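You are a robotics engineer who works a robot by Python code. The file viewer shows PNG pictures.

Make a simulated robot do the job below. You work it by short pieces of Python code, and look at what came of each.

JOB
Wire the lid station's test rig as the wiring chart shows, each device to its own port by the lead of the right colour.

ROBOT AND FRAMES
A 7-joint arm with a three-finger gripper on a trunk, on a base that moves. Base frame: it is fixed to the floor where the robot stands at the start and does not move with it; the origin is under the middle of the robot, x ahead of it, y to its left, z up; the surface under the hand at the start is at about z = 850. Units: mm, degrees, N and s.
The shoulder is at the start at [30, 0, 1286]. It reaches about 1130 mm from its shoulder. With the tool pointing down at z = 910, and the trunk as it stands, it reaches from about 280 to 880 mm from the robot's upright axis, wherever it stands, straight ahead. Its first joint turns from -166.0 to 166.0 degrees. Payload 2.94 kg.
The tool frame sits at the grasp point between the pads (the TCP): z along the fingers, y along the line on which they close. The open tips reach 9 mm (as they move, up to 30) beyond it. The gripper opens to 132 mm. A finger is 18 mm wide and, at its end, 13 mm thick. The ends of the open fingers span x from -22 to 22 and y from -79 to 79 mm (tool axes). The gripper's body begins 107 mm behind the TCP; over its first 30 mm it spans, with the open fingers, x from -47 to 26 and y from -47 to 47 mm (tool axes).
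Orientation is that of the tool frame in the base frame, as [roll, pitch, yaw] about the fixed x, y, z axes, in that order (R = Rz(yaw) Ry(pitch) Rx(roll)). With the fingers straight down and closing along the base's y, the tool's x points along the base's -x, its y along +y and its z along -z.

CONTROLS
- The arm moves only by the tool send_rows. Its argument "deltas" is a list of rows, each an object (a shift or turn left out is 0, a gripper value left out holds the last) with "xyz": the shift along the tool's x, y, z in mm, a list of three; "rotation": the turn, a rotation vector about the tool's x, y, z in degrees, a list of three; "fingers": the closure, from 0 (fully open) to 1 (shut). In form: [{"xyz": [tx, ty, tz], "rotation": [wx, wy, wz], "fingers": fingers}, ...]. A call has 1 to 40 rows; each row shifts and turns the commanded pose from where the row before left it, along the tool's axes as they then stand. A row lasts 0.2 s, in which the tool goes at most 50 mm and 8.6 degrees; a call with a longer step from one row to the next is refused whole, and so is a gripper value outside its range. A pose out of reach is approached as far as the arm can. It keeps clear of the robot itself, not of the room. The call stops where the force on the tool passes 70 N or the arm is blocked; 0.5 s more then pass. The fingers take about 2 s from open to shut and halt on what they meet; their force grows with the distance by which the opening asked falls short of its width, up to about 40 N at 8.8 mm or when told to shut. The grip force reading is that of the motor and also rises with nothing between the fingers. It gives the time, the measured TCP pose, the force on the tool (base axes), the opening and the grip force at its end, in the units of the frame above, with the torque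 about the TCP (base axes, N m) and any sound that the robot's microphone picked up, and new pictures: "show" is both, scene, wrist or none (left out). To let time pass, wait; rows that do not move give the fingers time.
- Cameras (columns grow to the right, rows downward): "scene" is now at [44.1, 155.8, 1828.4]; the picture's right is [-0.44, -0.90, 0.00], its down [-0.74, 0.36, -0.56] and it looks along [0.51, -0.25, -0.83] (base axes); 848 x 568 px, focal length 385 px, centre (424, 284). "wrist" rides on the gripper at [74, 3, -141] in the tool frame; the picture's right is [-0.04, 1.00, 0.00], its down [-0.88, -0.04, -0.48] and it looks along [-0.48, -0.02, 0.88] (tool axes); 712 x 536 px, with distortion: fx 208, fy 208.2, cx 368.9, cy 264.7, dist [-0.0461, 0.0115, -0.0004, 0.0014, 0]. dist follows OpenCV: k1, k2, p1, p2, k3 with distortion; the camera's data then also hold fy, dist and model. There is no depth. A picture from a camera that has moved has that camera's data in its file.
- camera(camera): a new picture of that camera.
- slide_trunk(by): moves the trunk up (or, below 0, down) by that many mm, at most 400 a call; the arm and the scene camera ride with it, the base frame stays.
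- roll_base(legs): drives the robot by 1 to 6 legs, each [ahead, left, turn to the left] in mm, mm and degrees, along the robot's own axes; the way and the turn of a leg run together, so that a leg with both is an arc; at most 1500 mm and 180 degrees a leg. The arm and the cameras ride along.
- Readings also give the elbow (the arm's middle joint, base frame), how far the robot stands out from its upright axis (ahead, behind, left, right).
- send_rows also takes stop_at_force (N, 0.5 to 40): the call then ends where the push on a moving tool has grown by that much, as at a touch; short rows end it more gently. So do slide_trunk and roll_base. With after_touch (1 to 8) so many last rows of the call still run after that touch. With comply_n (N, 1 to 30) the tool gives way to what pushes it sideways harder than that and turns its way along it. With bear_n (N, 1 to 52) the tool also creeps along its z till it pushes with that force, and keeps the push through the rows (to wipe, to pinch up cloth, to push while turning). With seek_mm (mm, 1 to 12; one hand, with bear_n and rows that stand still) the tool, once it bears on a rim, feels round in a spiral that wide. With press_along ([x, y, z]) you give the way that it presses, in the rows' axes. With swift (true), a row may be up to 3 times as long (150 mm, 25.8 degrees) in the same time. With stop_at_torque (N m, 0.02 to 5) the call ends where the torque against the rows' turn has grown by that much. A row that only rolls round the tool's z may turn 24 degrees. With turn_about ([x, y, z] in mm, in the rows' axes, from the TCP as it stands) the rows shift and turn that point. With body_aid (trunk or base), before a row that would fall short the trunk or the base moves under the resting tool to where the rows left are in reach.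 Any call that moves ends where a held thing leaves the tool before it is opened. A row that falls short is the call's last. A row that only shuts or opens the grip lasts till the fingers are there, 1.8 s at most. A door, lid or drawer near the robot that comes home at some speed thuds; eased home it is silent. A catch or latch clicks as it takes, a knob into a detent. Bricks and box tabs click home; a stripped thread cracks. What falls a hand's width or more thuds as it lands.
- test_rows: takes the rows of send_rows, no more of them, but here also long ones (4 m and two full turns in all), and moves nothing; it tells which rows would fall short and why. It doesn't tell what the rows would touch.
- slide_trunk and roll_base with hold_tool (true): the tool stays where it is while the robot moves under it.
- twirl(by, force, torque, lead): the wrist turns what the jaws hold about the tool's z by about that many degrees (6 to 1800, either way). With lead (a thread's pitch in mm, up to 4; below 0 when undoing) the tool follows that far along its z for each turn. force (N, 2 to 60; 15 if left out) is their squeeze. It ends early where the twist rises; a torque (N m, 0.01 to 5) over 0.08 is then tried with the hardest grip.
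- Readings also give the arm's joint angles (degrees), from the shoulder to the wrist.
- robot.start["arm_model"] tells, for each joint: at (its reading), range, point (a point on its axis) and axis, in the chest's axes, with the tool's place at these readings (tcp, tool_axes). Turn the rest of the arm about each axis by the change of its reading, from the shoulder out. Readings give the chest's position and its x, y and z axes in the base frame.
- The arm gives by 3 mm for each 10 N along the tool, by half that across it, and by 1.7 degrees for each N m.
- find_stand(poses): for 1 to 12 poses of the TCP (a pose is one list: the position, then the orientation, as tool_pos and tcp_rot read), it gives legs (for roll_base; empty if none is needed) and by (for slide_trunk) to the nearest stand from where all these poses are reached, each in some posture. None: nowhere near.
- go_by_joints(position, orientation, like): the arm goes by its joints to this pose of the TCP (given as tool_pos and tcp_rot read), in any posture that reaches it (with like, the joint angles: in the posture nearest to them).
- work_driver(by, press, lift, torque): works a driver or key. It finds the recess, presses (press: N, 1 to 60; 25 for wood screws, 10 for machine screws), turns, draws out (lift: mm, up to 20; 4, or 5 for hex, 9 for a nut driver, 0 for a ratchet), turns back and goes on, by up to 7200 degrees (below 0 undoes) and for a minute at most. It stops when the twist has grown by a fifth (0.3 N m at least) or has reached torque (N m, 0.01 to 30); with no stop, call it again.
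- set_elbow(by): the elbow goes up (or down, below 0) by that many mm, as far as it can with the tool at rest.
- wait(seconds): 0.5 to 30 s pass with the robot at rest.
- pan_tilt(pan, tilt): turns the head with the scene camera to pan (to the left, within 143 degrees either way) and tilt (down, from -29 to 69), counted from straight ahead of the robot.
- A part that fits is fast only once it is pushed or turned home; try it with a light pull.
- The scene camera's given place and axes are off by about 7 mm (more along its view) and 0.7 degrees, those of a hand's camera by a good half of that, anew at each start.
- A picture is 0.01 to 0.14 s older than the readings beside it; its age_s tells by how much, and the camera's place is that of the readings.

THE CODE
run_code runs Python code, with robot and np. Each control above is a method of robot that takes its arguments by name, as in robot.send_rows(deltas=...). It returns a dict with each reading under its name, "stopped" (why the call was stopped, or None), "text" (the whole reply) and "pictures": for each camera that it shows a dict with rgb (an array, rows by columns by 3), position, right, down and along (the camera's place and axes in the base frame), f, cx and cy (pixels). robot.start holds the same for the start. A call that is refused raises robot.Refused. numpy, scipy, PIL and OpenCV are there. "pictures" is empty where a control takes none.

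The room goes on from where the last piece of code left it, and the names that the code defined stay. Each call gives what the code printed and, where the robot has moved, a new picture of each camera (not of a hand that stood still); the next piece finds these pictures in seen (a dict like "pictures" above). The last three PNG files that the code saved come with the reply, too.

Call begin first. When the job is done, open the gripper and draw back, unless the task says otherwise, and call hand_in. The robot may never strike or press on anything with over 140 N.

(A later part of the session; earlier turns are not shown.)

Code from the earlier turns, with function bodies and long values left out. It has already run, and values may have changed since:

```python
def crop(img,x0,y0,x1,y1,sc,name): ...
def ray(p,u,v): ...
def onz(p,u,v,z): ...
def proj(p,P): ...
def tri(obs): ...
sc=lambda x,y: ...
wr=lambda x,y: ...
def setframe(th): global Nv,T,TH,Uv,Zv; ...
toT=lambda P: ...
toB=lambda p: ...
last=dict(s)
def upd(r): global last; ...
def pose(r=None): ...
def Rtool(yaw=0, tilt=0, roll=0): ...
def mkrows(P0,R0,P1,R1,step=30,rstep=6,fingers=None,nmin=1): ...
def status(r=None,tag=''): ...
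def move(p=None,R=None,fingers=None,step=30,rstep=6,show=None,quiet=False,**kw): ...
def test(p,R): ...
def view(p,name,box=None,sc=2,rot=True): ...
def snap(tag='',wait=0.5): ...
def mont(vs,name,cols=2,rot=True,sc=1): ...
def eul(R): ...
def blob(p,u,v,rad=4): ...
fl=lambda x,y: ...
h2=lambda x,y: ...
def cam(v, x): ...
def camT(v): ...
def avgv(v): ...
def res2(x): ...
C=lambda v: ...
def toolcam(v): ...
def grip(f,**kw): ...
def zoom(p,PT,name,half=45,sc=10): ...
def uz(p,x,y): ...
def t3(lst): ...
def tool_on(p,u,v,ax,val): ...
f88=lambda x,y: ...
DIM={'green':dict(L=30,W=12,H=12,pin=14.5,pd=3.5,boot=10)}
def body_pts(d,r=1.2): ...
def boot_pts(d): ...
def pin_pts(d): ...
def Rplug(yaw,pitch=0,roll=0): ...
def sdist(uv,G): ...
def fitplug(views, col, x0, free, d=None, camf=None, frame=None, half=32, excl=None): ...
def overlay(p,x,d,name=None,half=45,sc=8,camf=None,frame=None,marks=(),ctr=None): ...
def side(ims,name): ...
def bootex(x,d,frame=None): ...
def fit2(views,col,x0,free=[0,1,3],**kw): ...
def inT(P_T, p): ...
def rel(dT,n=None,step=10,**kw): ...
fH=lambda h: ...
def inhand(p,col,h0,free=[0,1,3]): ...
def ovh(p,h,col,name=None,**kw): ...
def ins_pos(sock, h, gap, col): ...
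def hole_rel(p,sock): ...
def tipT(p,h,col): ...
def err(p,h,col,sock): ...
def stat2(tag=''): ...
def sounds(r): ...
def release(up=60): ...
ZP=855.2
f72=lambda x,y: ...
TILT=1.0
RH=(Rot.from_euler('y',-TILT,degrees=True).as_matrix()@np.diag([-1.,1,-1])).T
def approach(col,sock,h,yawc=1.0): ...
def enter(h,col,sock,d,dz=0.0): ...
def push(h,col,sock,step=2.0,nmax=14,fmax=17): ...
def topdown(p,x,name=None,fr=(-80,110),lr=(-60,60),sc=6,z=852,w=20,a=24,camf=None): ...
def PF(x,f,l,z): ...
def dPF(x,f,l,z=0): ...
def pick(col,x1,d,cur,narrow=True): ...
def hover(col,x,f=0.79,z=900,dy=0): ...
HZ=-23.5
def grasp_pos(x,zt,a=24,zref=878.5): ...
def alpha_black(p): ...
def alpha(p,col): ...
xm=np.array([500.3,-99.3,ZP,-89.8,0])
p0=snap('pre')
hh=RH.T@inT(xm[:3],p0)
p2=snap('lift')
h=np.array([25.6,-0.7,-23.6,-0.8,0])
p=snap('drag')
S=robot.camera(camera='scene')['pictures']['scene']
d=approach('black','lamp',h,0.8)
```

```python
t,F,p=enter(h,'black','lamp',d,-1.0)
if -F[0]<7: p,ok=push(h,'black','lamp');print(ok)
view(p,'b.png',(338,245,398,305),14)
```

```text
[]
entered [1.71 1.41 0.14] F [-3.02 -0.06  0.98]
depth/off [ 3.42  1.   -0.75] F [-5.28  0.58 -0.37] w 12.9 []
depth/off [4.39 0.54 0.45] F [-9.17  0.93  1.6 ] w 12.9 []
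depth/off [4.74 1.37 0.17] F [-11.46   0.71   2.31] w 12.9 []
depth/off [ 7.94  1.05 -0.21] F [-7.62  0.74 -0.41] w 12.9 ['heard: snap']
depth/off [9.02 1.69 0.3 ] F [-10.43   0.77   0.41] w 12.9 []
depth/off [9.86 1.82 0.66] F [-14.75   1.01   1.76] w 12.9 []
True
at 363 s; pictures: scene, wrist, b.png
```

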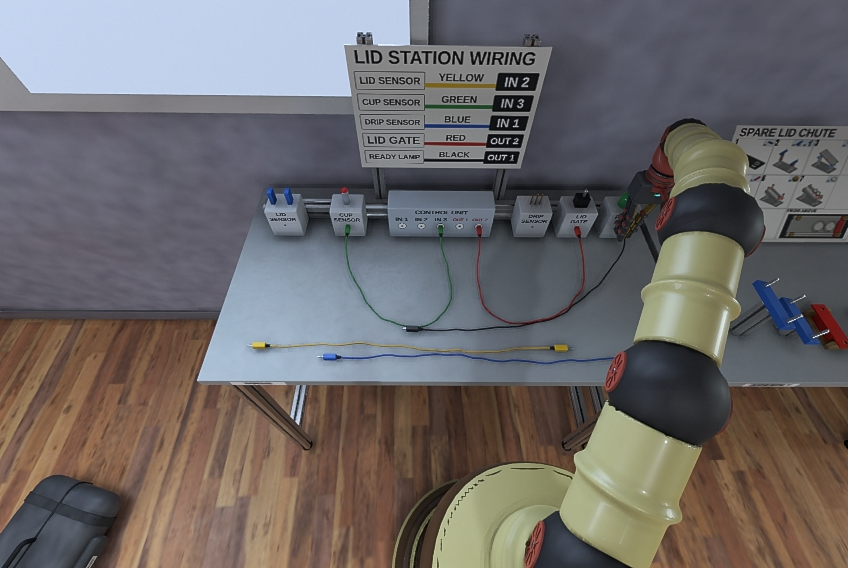

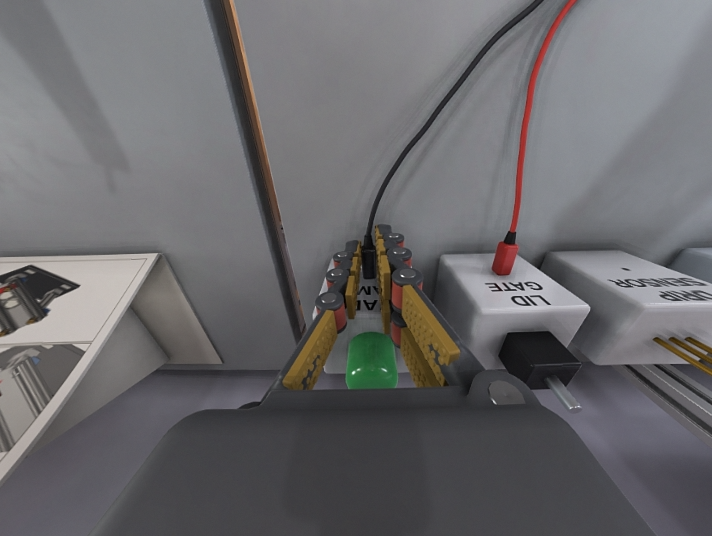

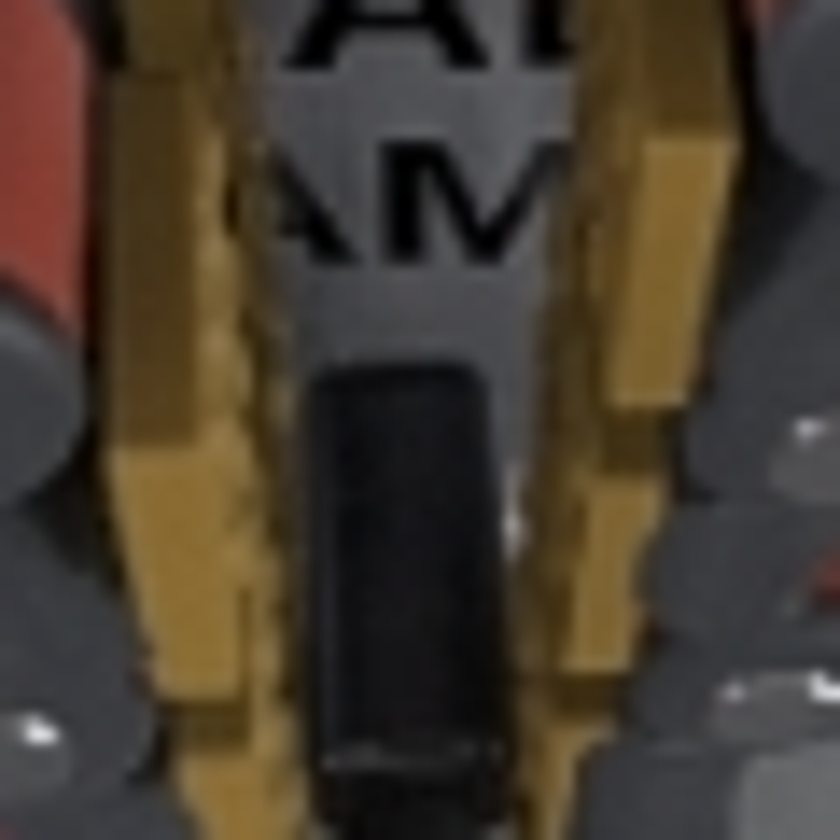

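```python
release(70)
p=snap('after');view(p,'b.png',(328,215,408,295),10)
move([600,-60,980],Rtool(0,TILT),step=40,fingers=0.4);p=snap('mid');view(p,'c.png',(150,60,650,260),3)
move([490,260,930],Rtool(90,TILT),step=35);pa=snap('kl1');print(last['joint angles'])
xm=np.array([487,222,ZP,90,0])
topdown(pa,xm,'a.png',fr=(-90,100),lr=(-60,70),sc=6)
```

```text
relax F [-10.73  -1.26   0.36] []
relax F [-5.21 -2.57 -0.84] []
relax F [-2.37  0.   -1.94] []
[]
 t 366.7 T [ 753.98 -358.32  917.5 ] yaw/roll/tilt [0.92 0.1  0.6 ] F [-0.09  0.5  -0.3 ] w 30.2 gf 0.1 stop None 
[]
 t 369.0 T [ 730.35 -357.41  987.9 ] yaw/roll/tilt [0.92 0.1  0.7 ] F [ 0.01  0.54 -1.  ] w 30.2 gf 0.0 stop None 
 t 372.3 T [600.95 -57.51 980.3 ] yaw/roll/tilt [ 0.01 -0.5   1.2 ] F [-0.46  0.36 -0.4 ] w 78.8 gf 0.1 stop None 
 t 376.4 T [491.22 259.68 929.9 ] yaw/roll/tilt [89.92  0.    1.2 ] F [ 0.14 -0.37  0.5 ] w 78.8 gf 0.1 stop None 
[-29.0, 9.6, 31.9, 97.4, 1.8, 40.2, -62.4]
at 377 s; pictures: scene, wrist, b.png, c.png, a.png
```

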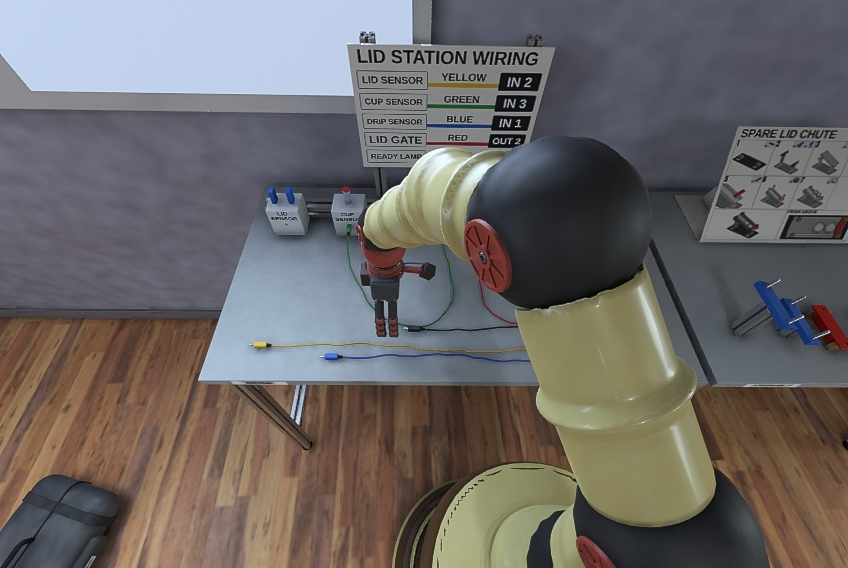

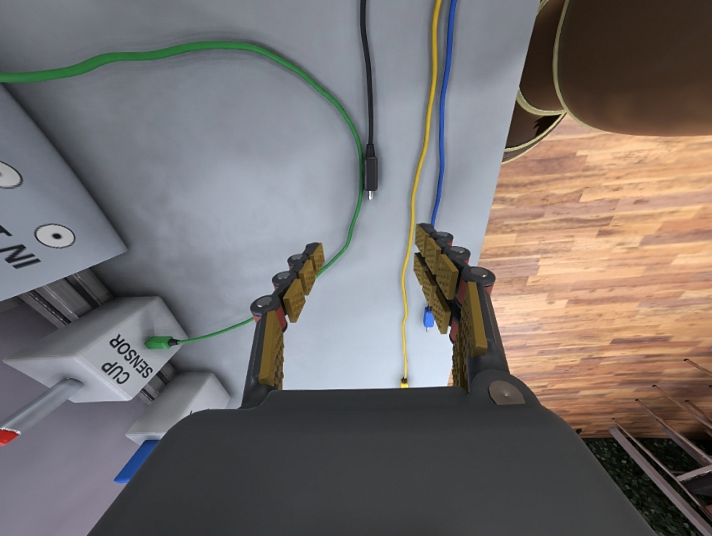

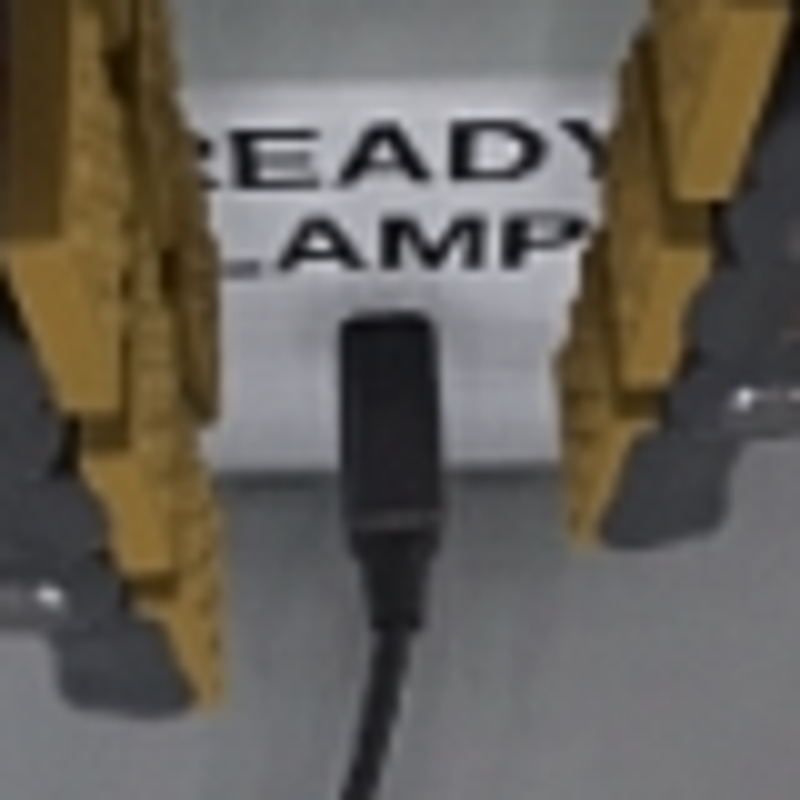

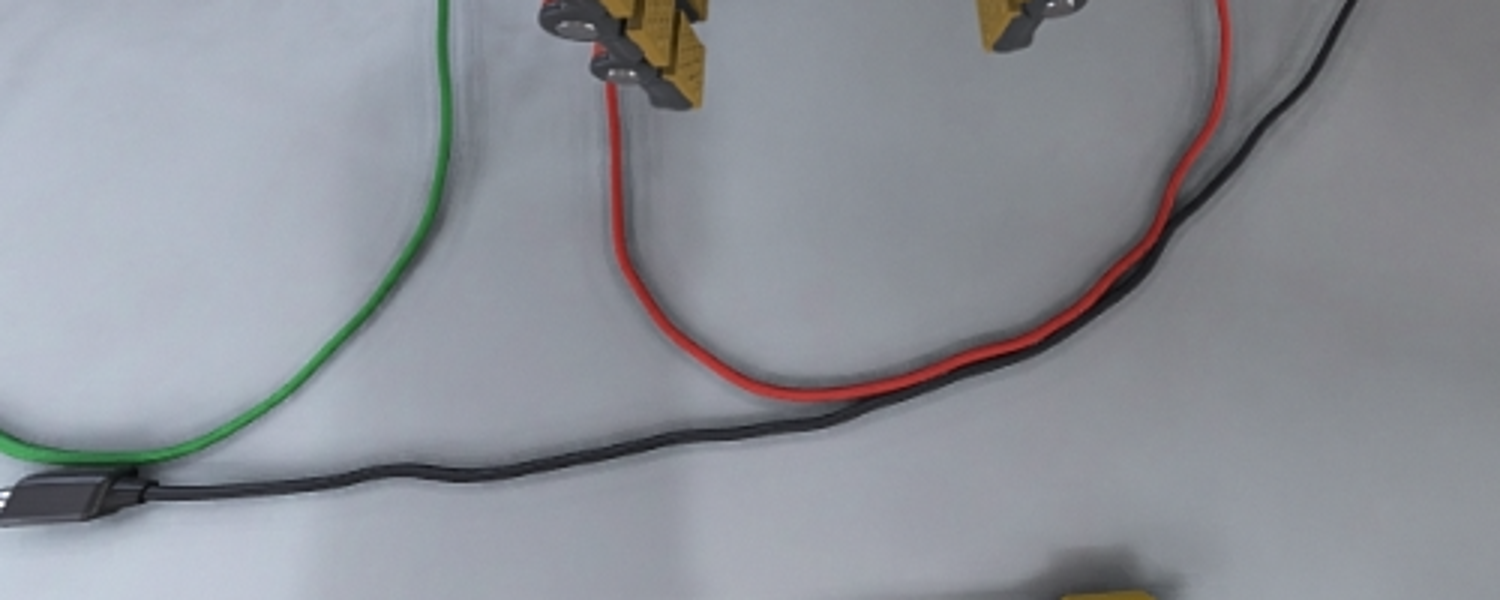

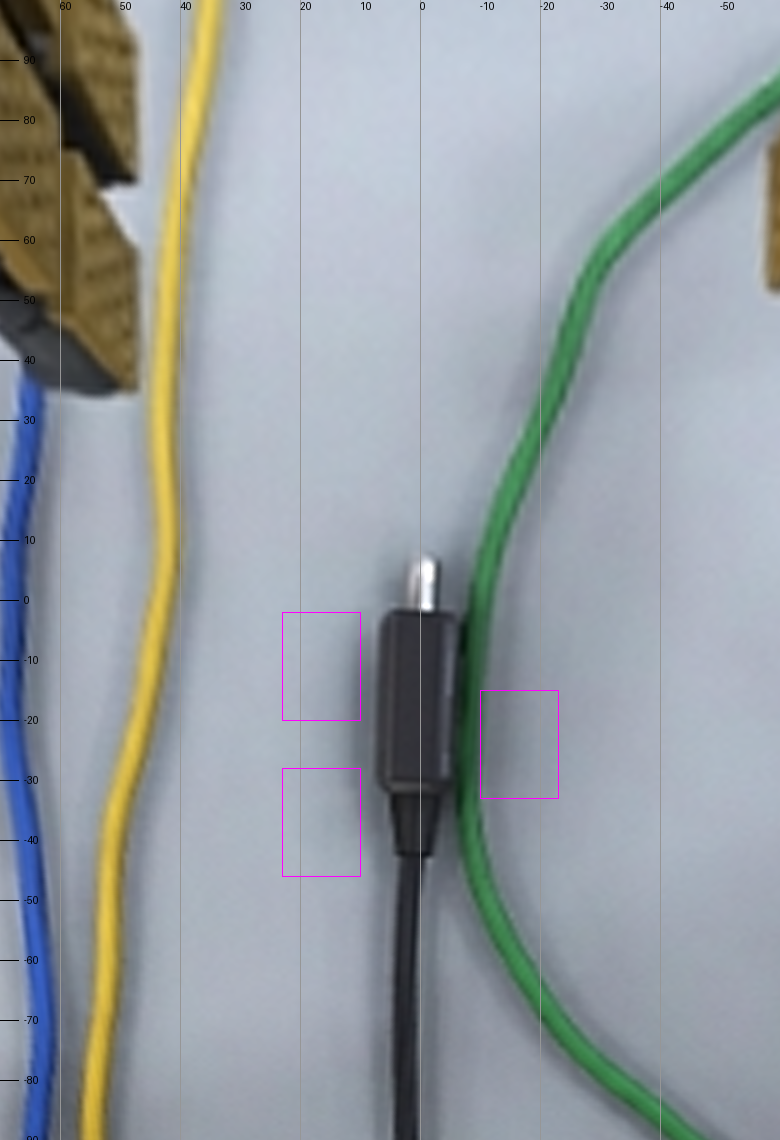

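```python
xm=np.array([486.8,219.3,ZP,88.3,0])
im0=overlay(pa,xm,DIM['black'],half=32,sc=8)
grip(0.83)
move(PF(xm,47,9,890),Rtool(xm[3],TILT),step=12)
r=rel([0,0,-15],n=20,stop_at_force=3);status()
if pose()[0][2]<881:
    rel([0,0,0.6]);q=snap('kl2');cur=toT(avgv(q)['P']);d=PF(xm,40,-0.5,cur[2])-cur
    r=rel(d,n=6,stop_at_force=6);status();q=snap('kl3');cur=toT(avgv(q)['P']);d=PF(xm,10,-0.5,cur[2])-cur;print(d)
    r=rel(d,n=12,stop_at_force=6);status();q2=snap('kl4');print(last['mean force'])
    side([im0,overlay(q,xm,DIM['black'],half=32,sc=8),overlay(q2,xm,DIM['black'],half=32,sc=8)],'a.png')
```

```text
t 380.0 T [477.14 265.26 889.3 ] yaw/roll/tilt [88.32  0.    1.2 ] F [-0.55  0.86 -0.8 ] w 22.9 gf 0.0 stop None 
 t 384.1 T [478.84 266.13 879.7 ] yaw/roll/tilt [88.32  0.    1.2 ] F [-0.72 -0.07  0.5 ] w 22.9 gf 0.0 stop stopped in row 18: the force on the tool changed by as much as was asked; the commanded pose now lies on the row's line, as far along as the tool got 
 t 386.4 T [488.61 260.59 879.4 ] yaw/roll/tilt [88.22  0.    1.2 ] F [-0.72 -0.07  1.6 ] w 22.9 gf 0.1 stop None 
[ -0.78 -30.28   0.  ]
 t 389.7 T [487.3  230.26 882.1 ] yaw/roll/tilt [88.32  0.    1.3 ] F [-0.24 -0.2   0.6 ] w 22.9 gf 0.2 stop None 
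[0.07, 0.16, 0.02]
at 390 s; pictures: scene, wrist, a.png
```

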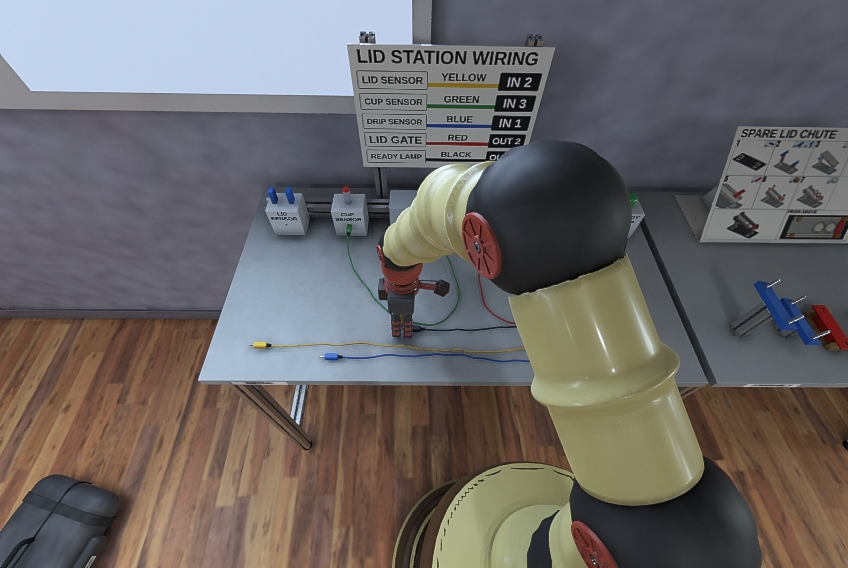

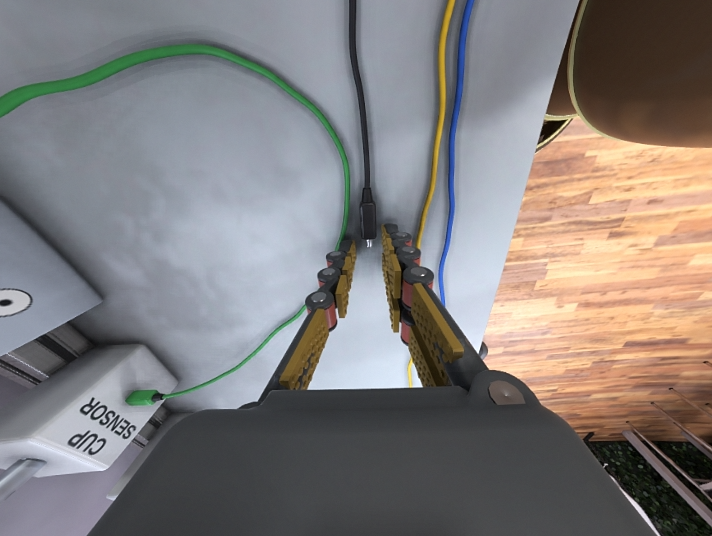

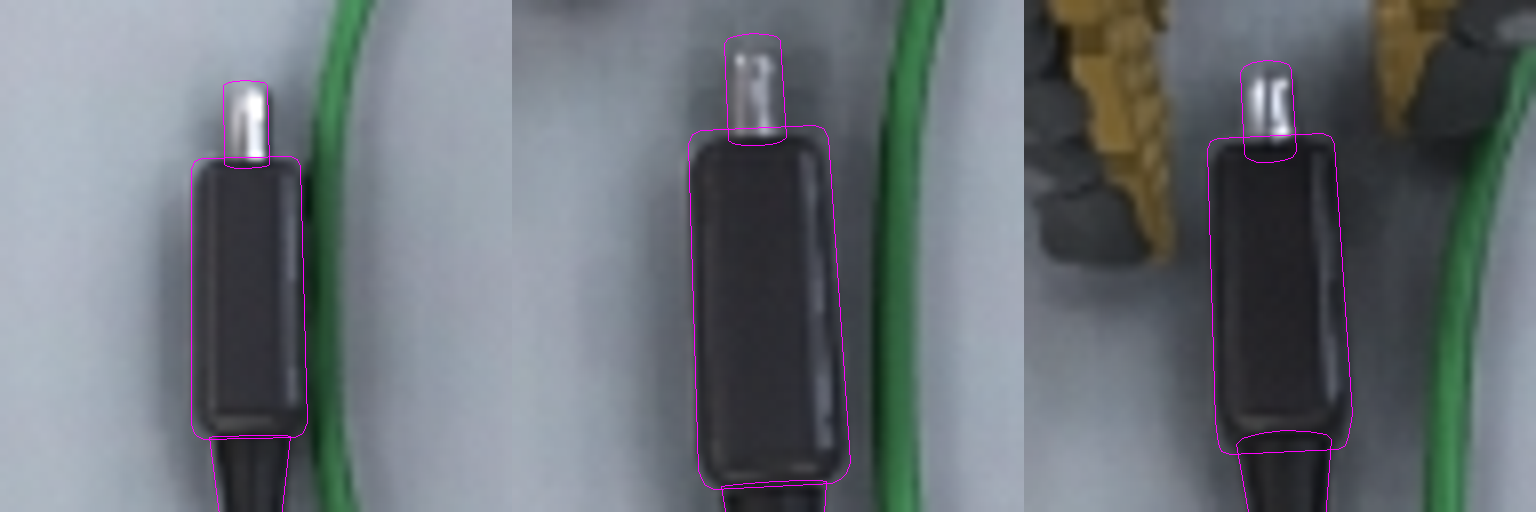

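```python
xm[1]=218.9
cur=toT(avgv(q2)['P']);print(cur);d=grasp_pos(xm,cur[2])-cur+dPF(xm,0,0.3);d[2]=0;print(d)
rel([0,0,-1.2]);r=rel(d,n=14,stop_at_force=6);status();q2=snap('kl5');print(last['mean force'],RH.T@inT(xm[:3],q2))
overlay(q2,xm,DIM['black'],'a.png',half=45,sc=9)
```

```text
[487.55 229.82 881.54]
[ -1.78 -35.51   0.  ]
 t 393.9 T [485.05 195.71 881.1 ] yaw/roll/tilt [88.32  0.    1.2 ] F [ 0.39  0.37 -0.9 ] w 22.9 gf 0.1 stop None 
[0.07, -0.01, -0.54] [ 23.6   -0.94 -25.76]
at 394 s; pictures: scene, wrist, a.png
```

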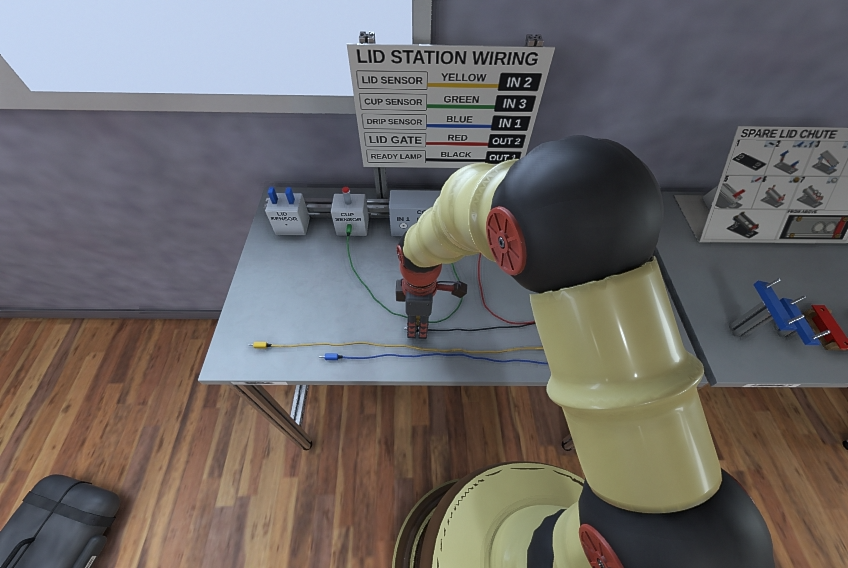

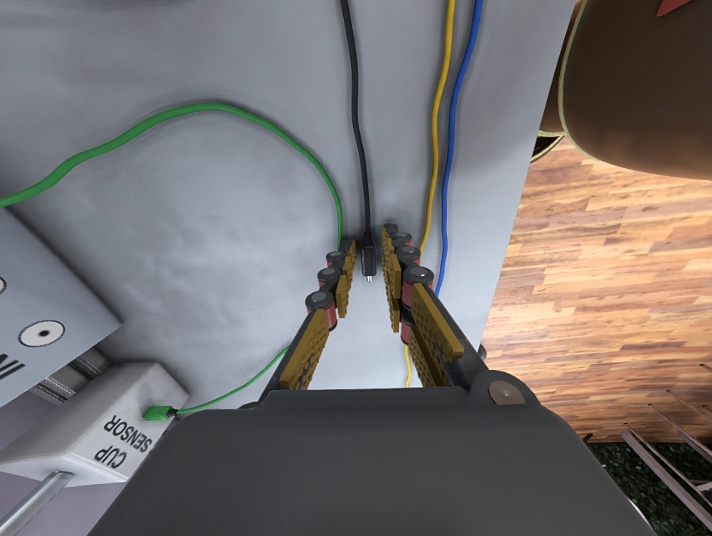

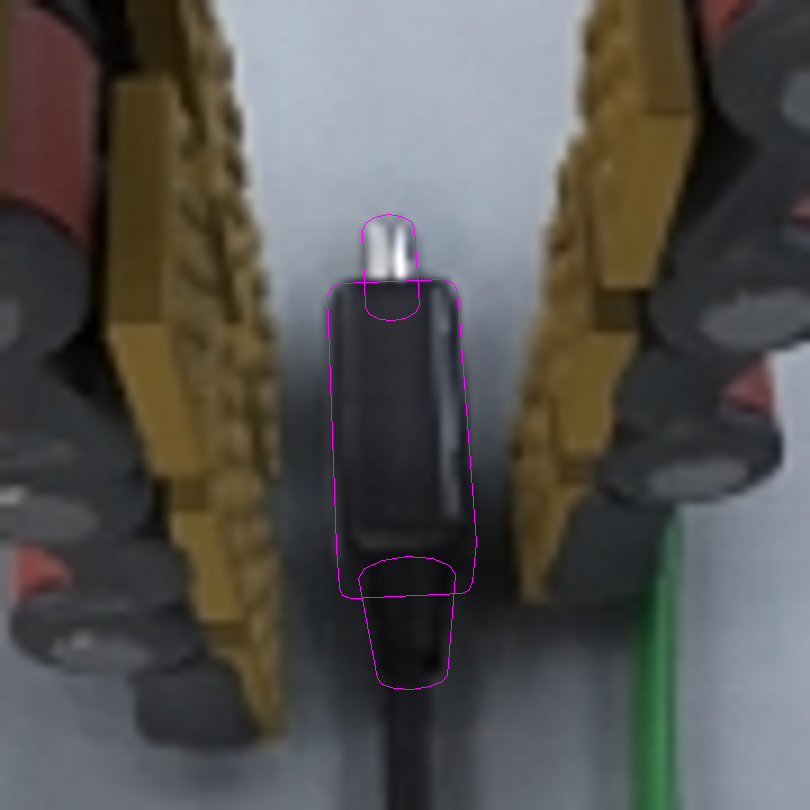

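```python
grip(0.872)
r=rel([0,0,-7],n=12,stop_at_force=4);status();p0=snap('pre');print(last['mean force'])
hh=RH.T@inT(xm[:3],p0);print(hh)
grip(1.0);p=snap('held',1.0);status();print(last['mean force'])
rel([0,0,8],step=2);print('w',last['grip_width'])
if last['grip_width']>10: rel([0,0,42],step=8)
p2=snap('lift');status()
h=np.array([hh[0],-0.7,HZ,-0.8,0])
side([overlay(p0,xm,DIM['black'],half=32,sc=8),ovh(p,h,'black',half=32,sc=8),ovh(p2,h,'black',half=32,sc=8)],'a.png')
```

```text
t 397.2 T [485.2  195.87 878.7 ] yaw/roll/tilt [88.31 -0.1   1.2 ] F [0.49 0.4  1.  ] w 16.9 gf 0.1 stop stopped in row 6: the force on the tool changed by as much as was asked; the commanded pose now lies on the row's line, as far along as the tool got 
[-0.39, -0.12, 0.28]
[ 23.73  -1.19 -23.84]
 t 399.7 T [485.24 195.78 878.2 ] yaw/roll/tilt [88.32 -0.1   1.1 ] F [-0.56 -0.22  0.5 ] w 12.9 gf 39.9 stop None 
[-0.31, 0.08, 1.01]
w 12.9
 t 402.9 T [484.09 195.98 929.5 ] yaw/roll/tilt [88.32 -0.1   1.1 ] F [0.09 0.04 0.3 ] w 12.9 gf 40.1 stop None
at 403 s; pictures: scene, wrist, a.png
```

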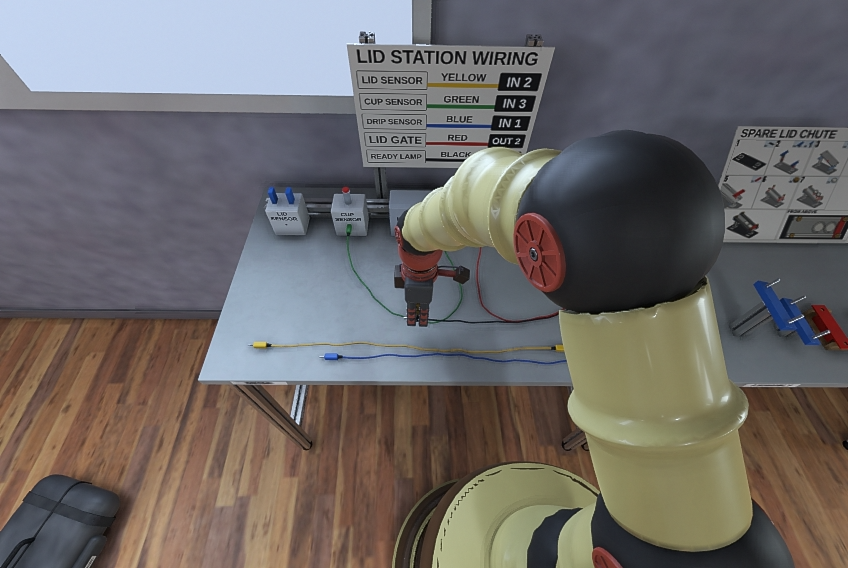

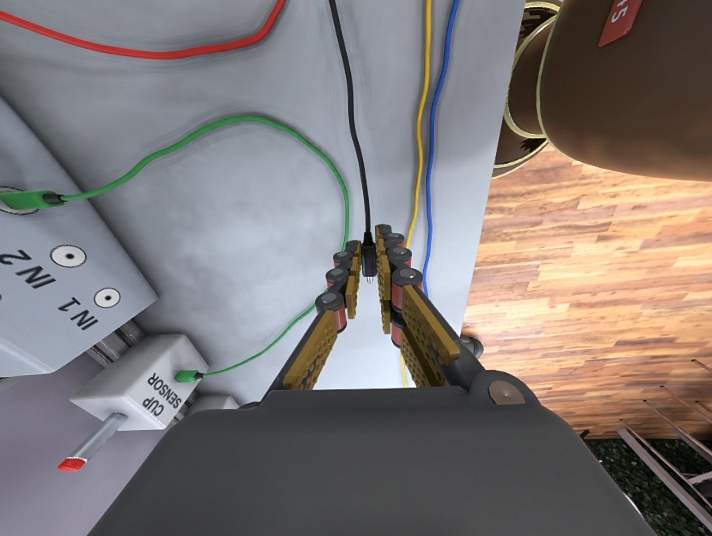

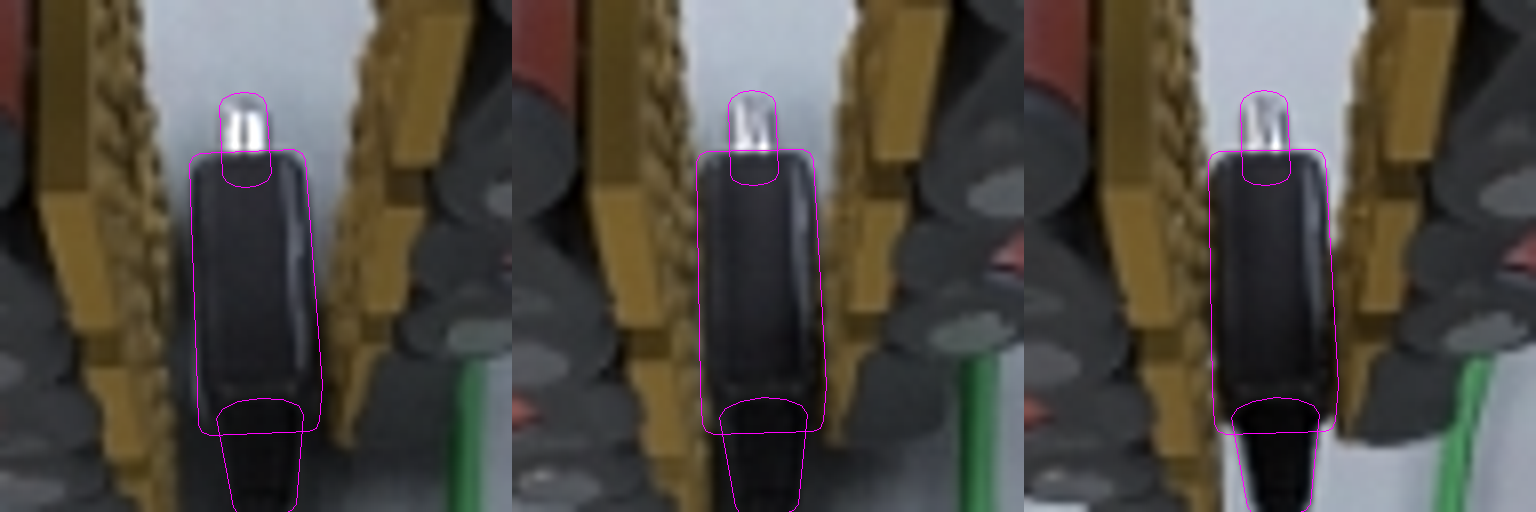

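```python
h=np.array([23.5,-0.7,HZ,-0.8,0])
r=move([540,140,990],Rtool(65,TILT),step=15,rstep=5)
r=move([640,85,985],Rtool(25,TILT),step=15,rstep=5)
r=move([690,80,950],Rtool(0.8,TILT),step=15,rstep=5)
p=snap('x');print(last['mean force'])
```

```text
t 404.8 T [539.08 138.05 988.9 ] yaw/roll/tilt [64.72  0.    1.1 ] F [-0.36 -0.46 -0.5 ] w 12.9 gf 40.0 stop None 
 t 407.0 T [641.56  86.55 985.8 ] yaw/roll/tilt [25.42  0.    1.  ] F [-0.03  0.63 -0.2 ] w 12.9 gf 40.0 stop None 
 t 408.5 T [690.29  80.69 949.5 ] yaw/roll/tilt [0.52 0.3  1.3 ] F [-0.41 -0.05  0.  ] w 13.0 gf 40.2 stop None 
[0.03, 0.14, -0.4]
at 409 s; pictures: scene, wrist
```

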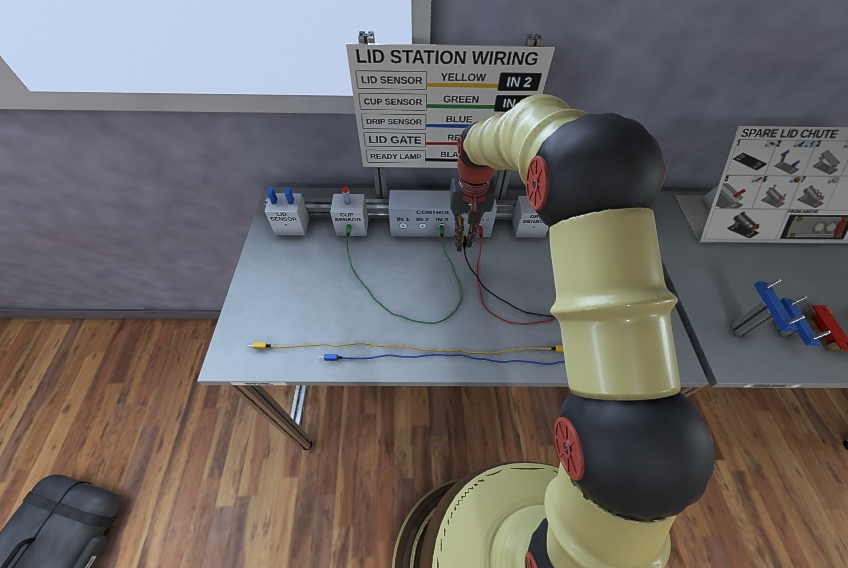

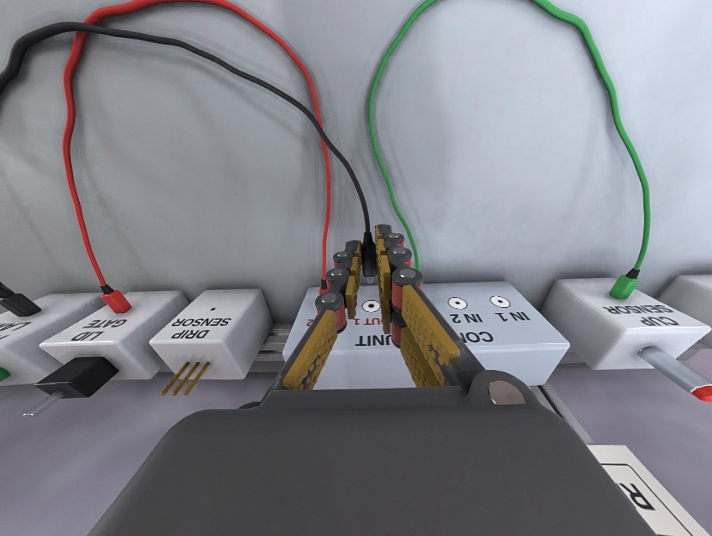

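```python
d=approach('black','o1',h,0.8)
```

```text
t 410.4 T [717.23  78.17 917.8 ] yaw/roll/tilt [ 0.61 -0.5   0.6 ] F [ 0.22 -0.02  0.3 ] w 13.0 gf 39.6 stop None 
F [-0.36 -0.24  0.15]
hole [779.94  79.25 893.68] map [779.94  79.42 894.  ] blob [371.81 306.93 158.    32.  ] hole-tip [29.94  1.35 -0.16]
 t 412.7 T [740.89  79.95 918.2 ] yaw/roll/tilt [ 0.61 -0.4   0.6 ] F [-0.04 -0.45 -0.6 ] w 12.6 gf 40.4 stop None 
hole [779.94  79.83 894.25] map [779.94  79.42 894.  ] blob [369.57 287.62 101.33  33.  ] hole-tip [ 6.2  -0.11 -0.15]
at 413 s; pictures: scene, wrist, a.png
```

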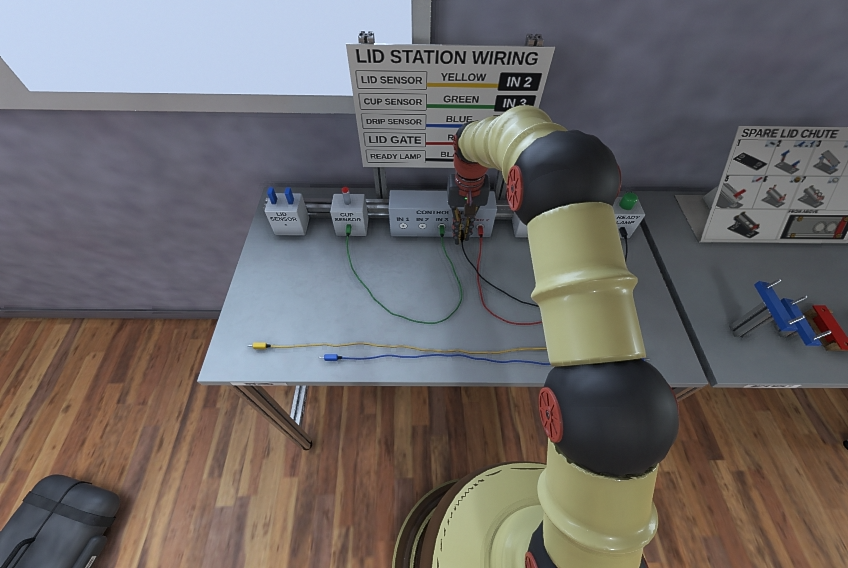

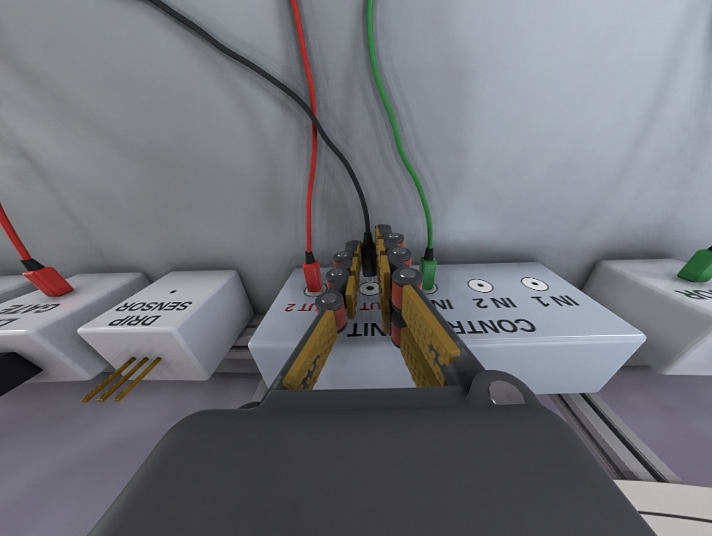

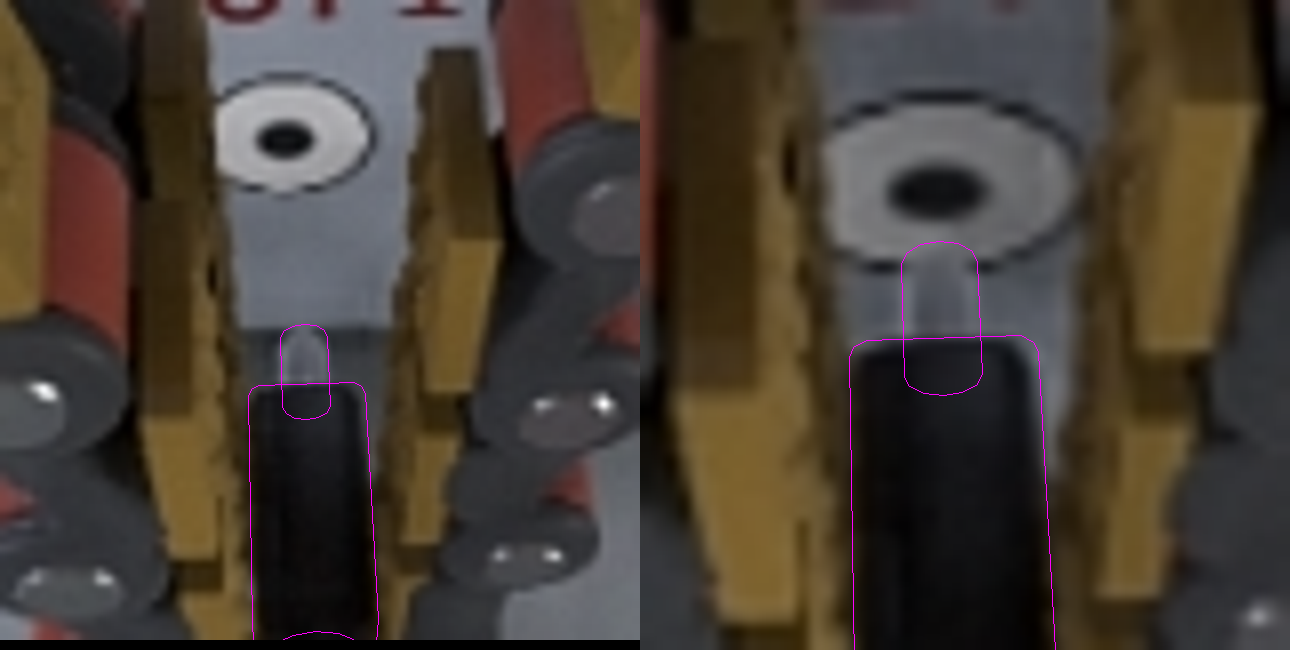

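```python
t,F,p=enter(h,'black','o1',d,-0.2)
if -F[0]<7: p,ok=push(h,'black','o1');print(ok)
view(p,'b.png',(338,245,398,305),14)
```

```text
[]
entered [ 2.67 -0.02  0.02] F [-3.17 -0.75  0.59]
depth/off [ 2.64  0.59 -0.83] F [-5.07 -2.46  1.18] w 12.6 []
depth/off [ 3.19  0.26 -0.35] F [-7.51 -0.88  1.09] w 12.6 []
depth/off [ 5.28  0.09 -0.96] F [-10.4   -0.15   1.61] w 12.6 []
depth/off [ 7.72 -0.2  -0.2 ] F [-7.56 -0.42  1.4 ] w 12.6 ['heard: snap']
depth/off [10.04  1.01 -0.01] F [-9.69 -2.53  0.59] w 12.6 []
depth/off [9.82 0.61 0.44] F [-14.35  -0.96   2.04] w 12.6 []
True
at 422 s; pictures: scene, wrist, b.png
```

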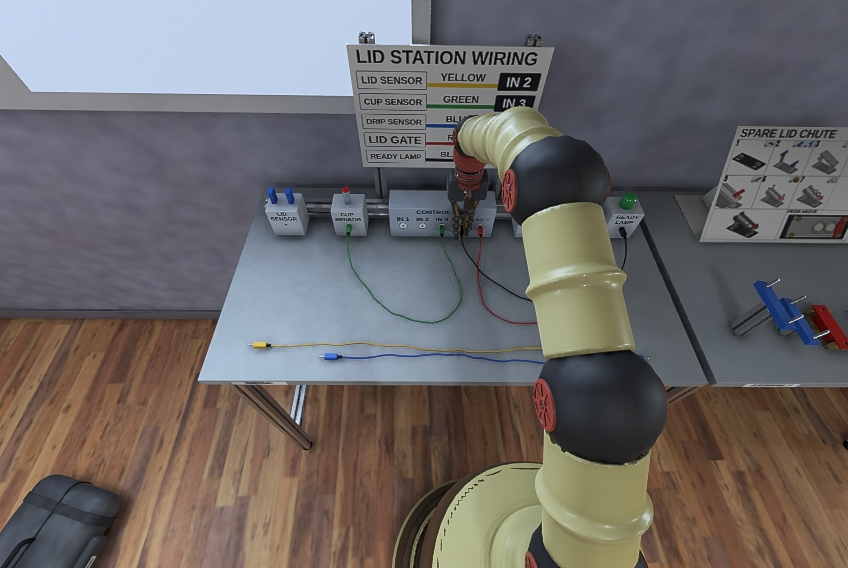

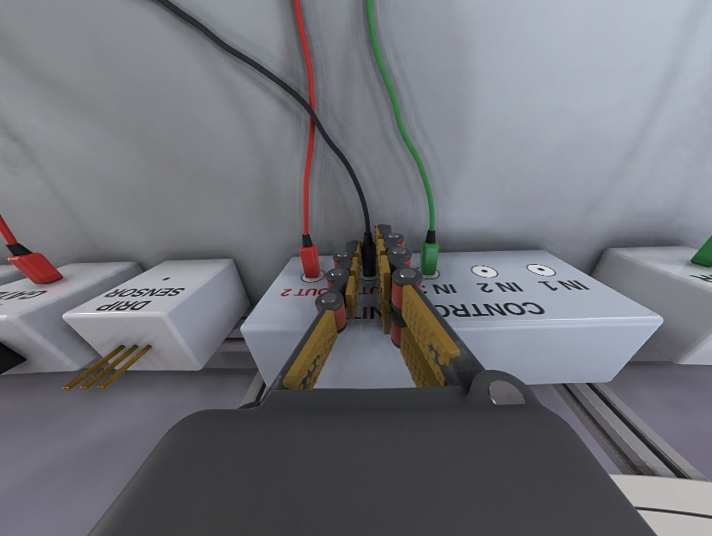

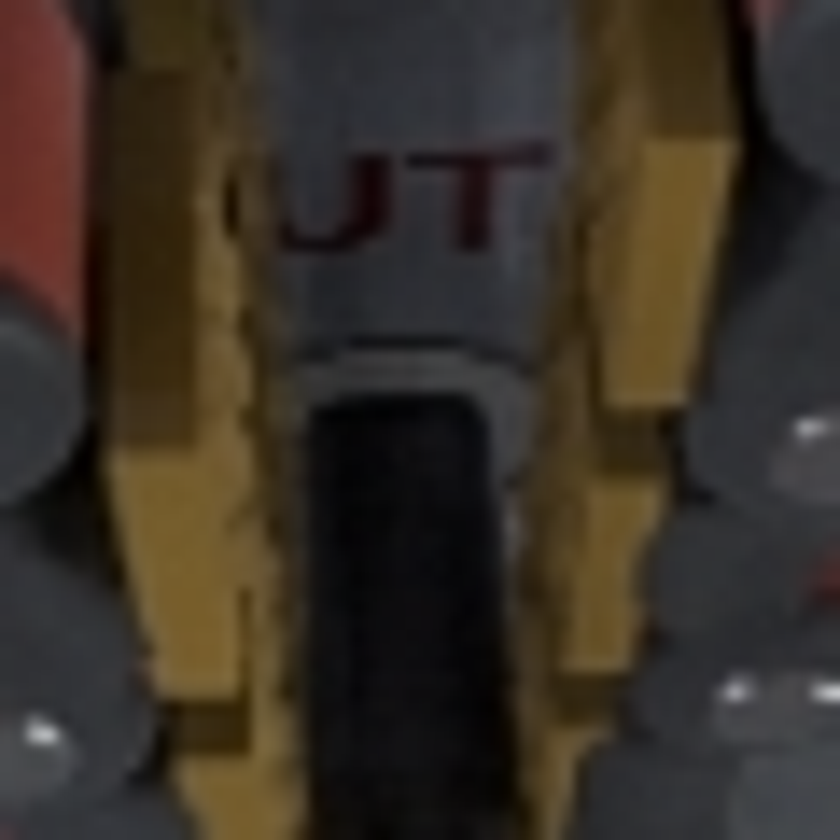

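```python
release(70)
p=snap('after');view(p,'b.png',(288,205,448,305),7)
move([520,-130,940],Rtool(0,TILT),step=40);pa=snap('y1')
move([440,-115,925],Rtool(-90,TILT),fingers=0.72);pc=snap('y2');print(last['joint angles'])
DIM['yellow']=dict(DIM['green']);DIM['yellow'].update(W=13,H=11.5)
DIM['blue']=dict(DIM['yellow'])
x,e=fit2([pa,pc],'yellow',[440,-150,ZP,-90,0],[0,1,2,3,5,6,7]);print(x,e)
x,e=fit2([pa,pc],'yellow',[x[0],x[1],ZP,x[3],0]);print(x,e)
side([overlay(p,x,DIM['yellow'],half=38,sc=8) for p in(pa,pc)]+[topdown(pc,x,fr=(-70,50),lr=(-50,50),sc=5)],'a.png')
```

```text
relax F [-11.48  -0.61   2.62] []
relax F [-1.91 -0.15 -2.56] []
[]
 t 425.2 T [756.75  79.99 919.9 ] yaw/roll/tilt [ 1.11 -0.5   0.9 ] F [-0.3  -0.33  0.7 ] w 30.4 gf 0.5 stop None 
[]
 t 427.5 T [732.75  79.36 988.8 ] yaw/roll/tilt [ 1.11 -0.5   0.9 ] F [0.43 0.27 0.  ] w 30.4 gf 0.1 stop None 
 t 430.1 T [ 518.78 -129.64  941.2 ] yaw/roll/tilt [-0.28  0.    0.8 ] F [-0.37 -0.14 -0.7 ] w 30.4 gf 0.0 stop None 
 t 434.6 T [ 438.62 -114.1   922.5 ] yaw/roll/tilt [-89.78  -0.     0.8 ] F [ 0.28  0.11 -1.1 ] w 36.9 gf 0.0 stop None 
[15.1, -2.2, 36.4, 111.2, -1.3, 34.3, 75.6]
[ 438.45 -151.77  855.08  -89.76    0.     29.08   12.72   10.03] 0.217954325986903
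[ 438.5  -151.55  855.2   -89.79    0.     30.     13.     11.5 ] 0.2317319497555441
at 435 s; pictures: scene, wrist, b.png, a.png
```

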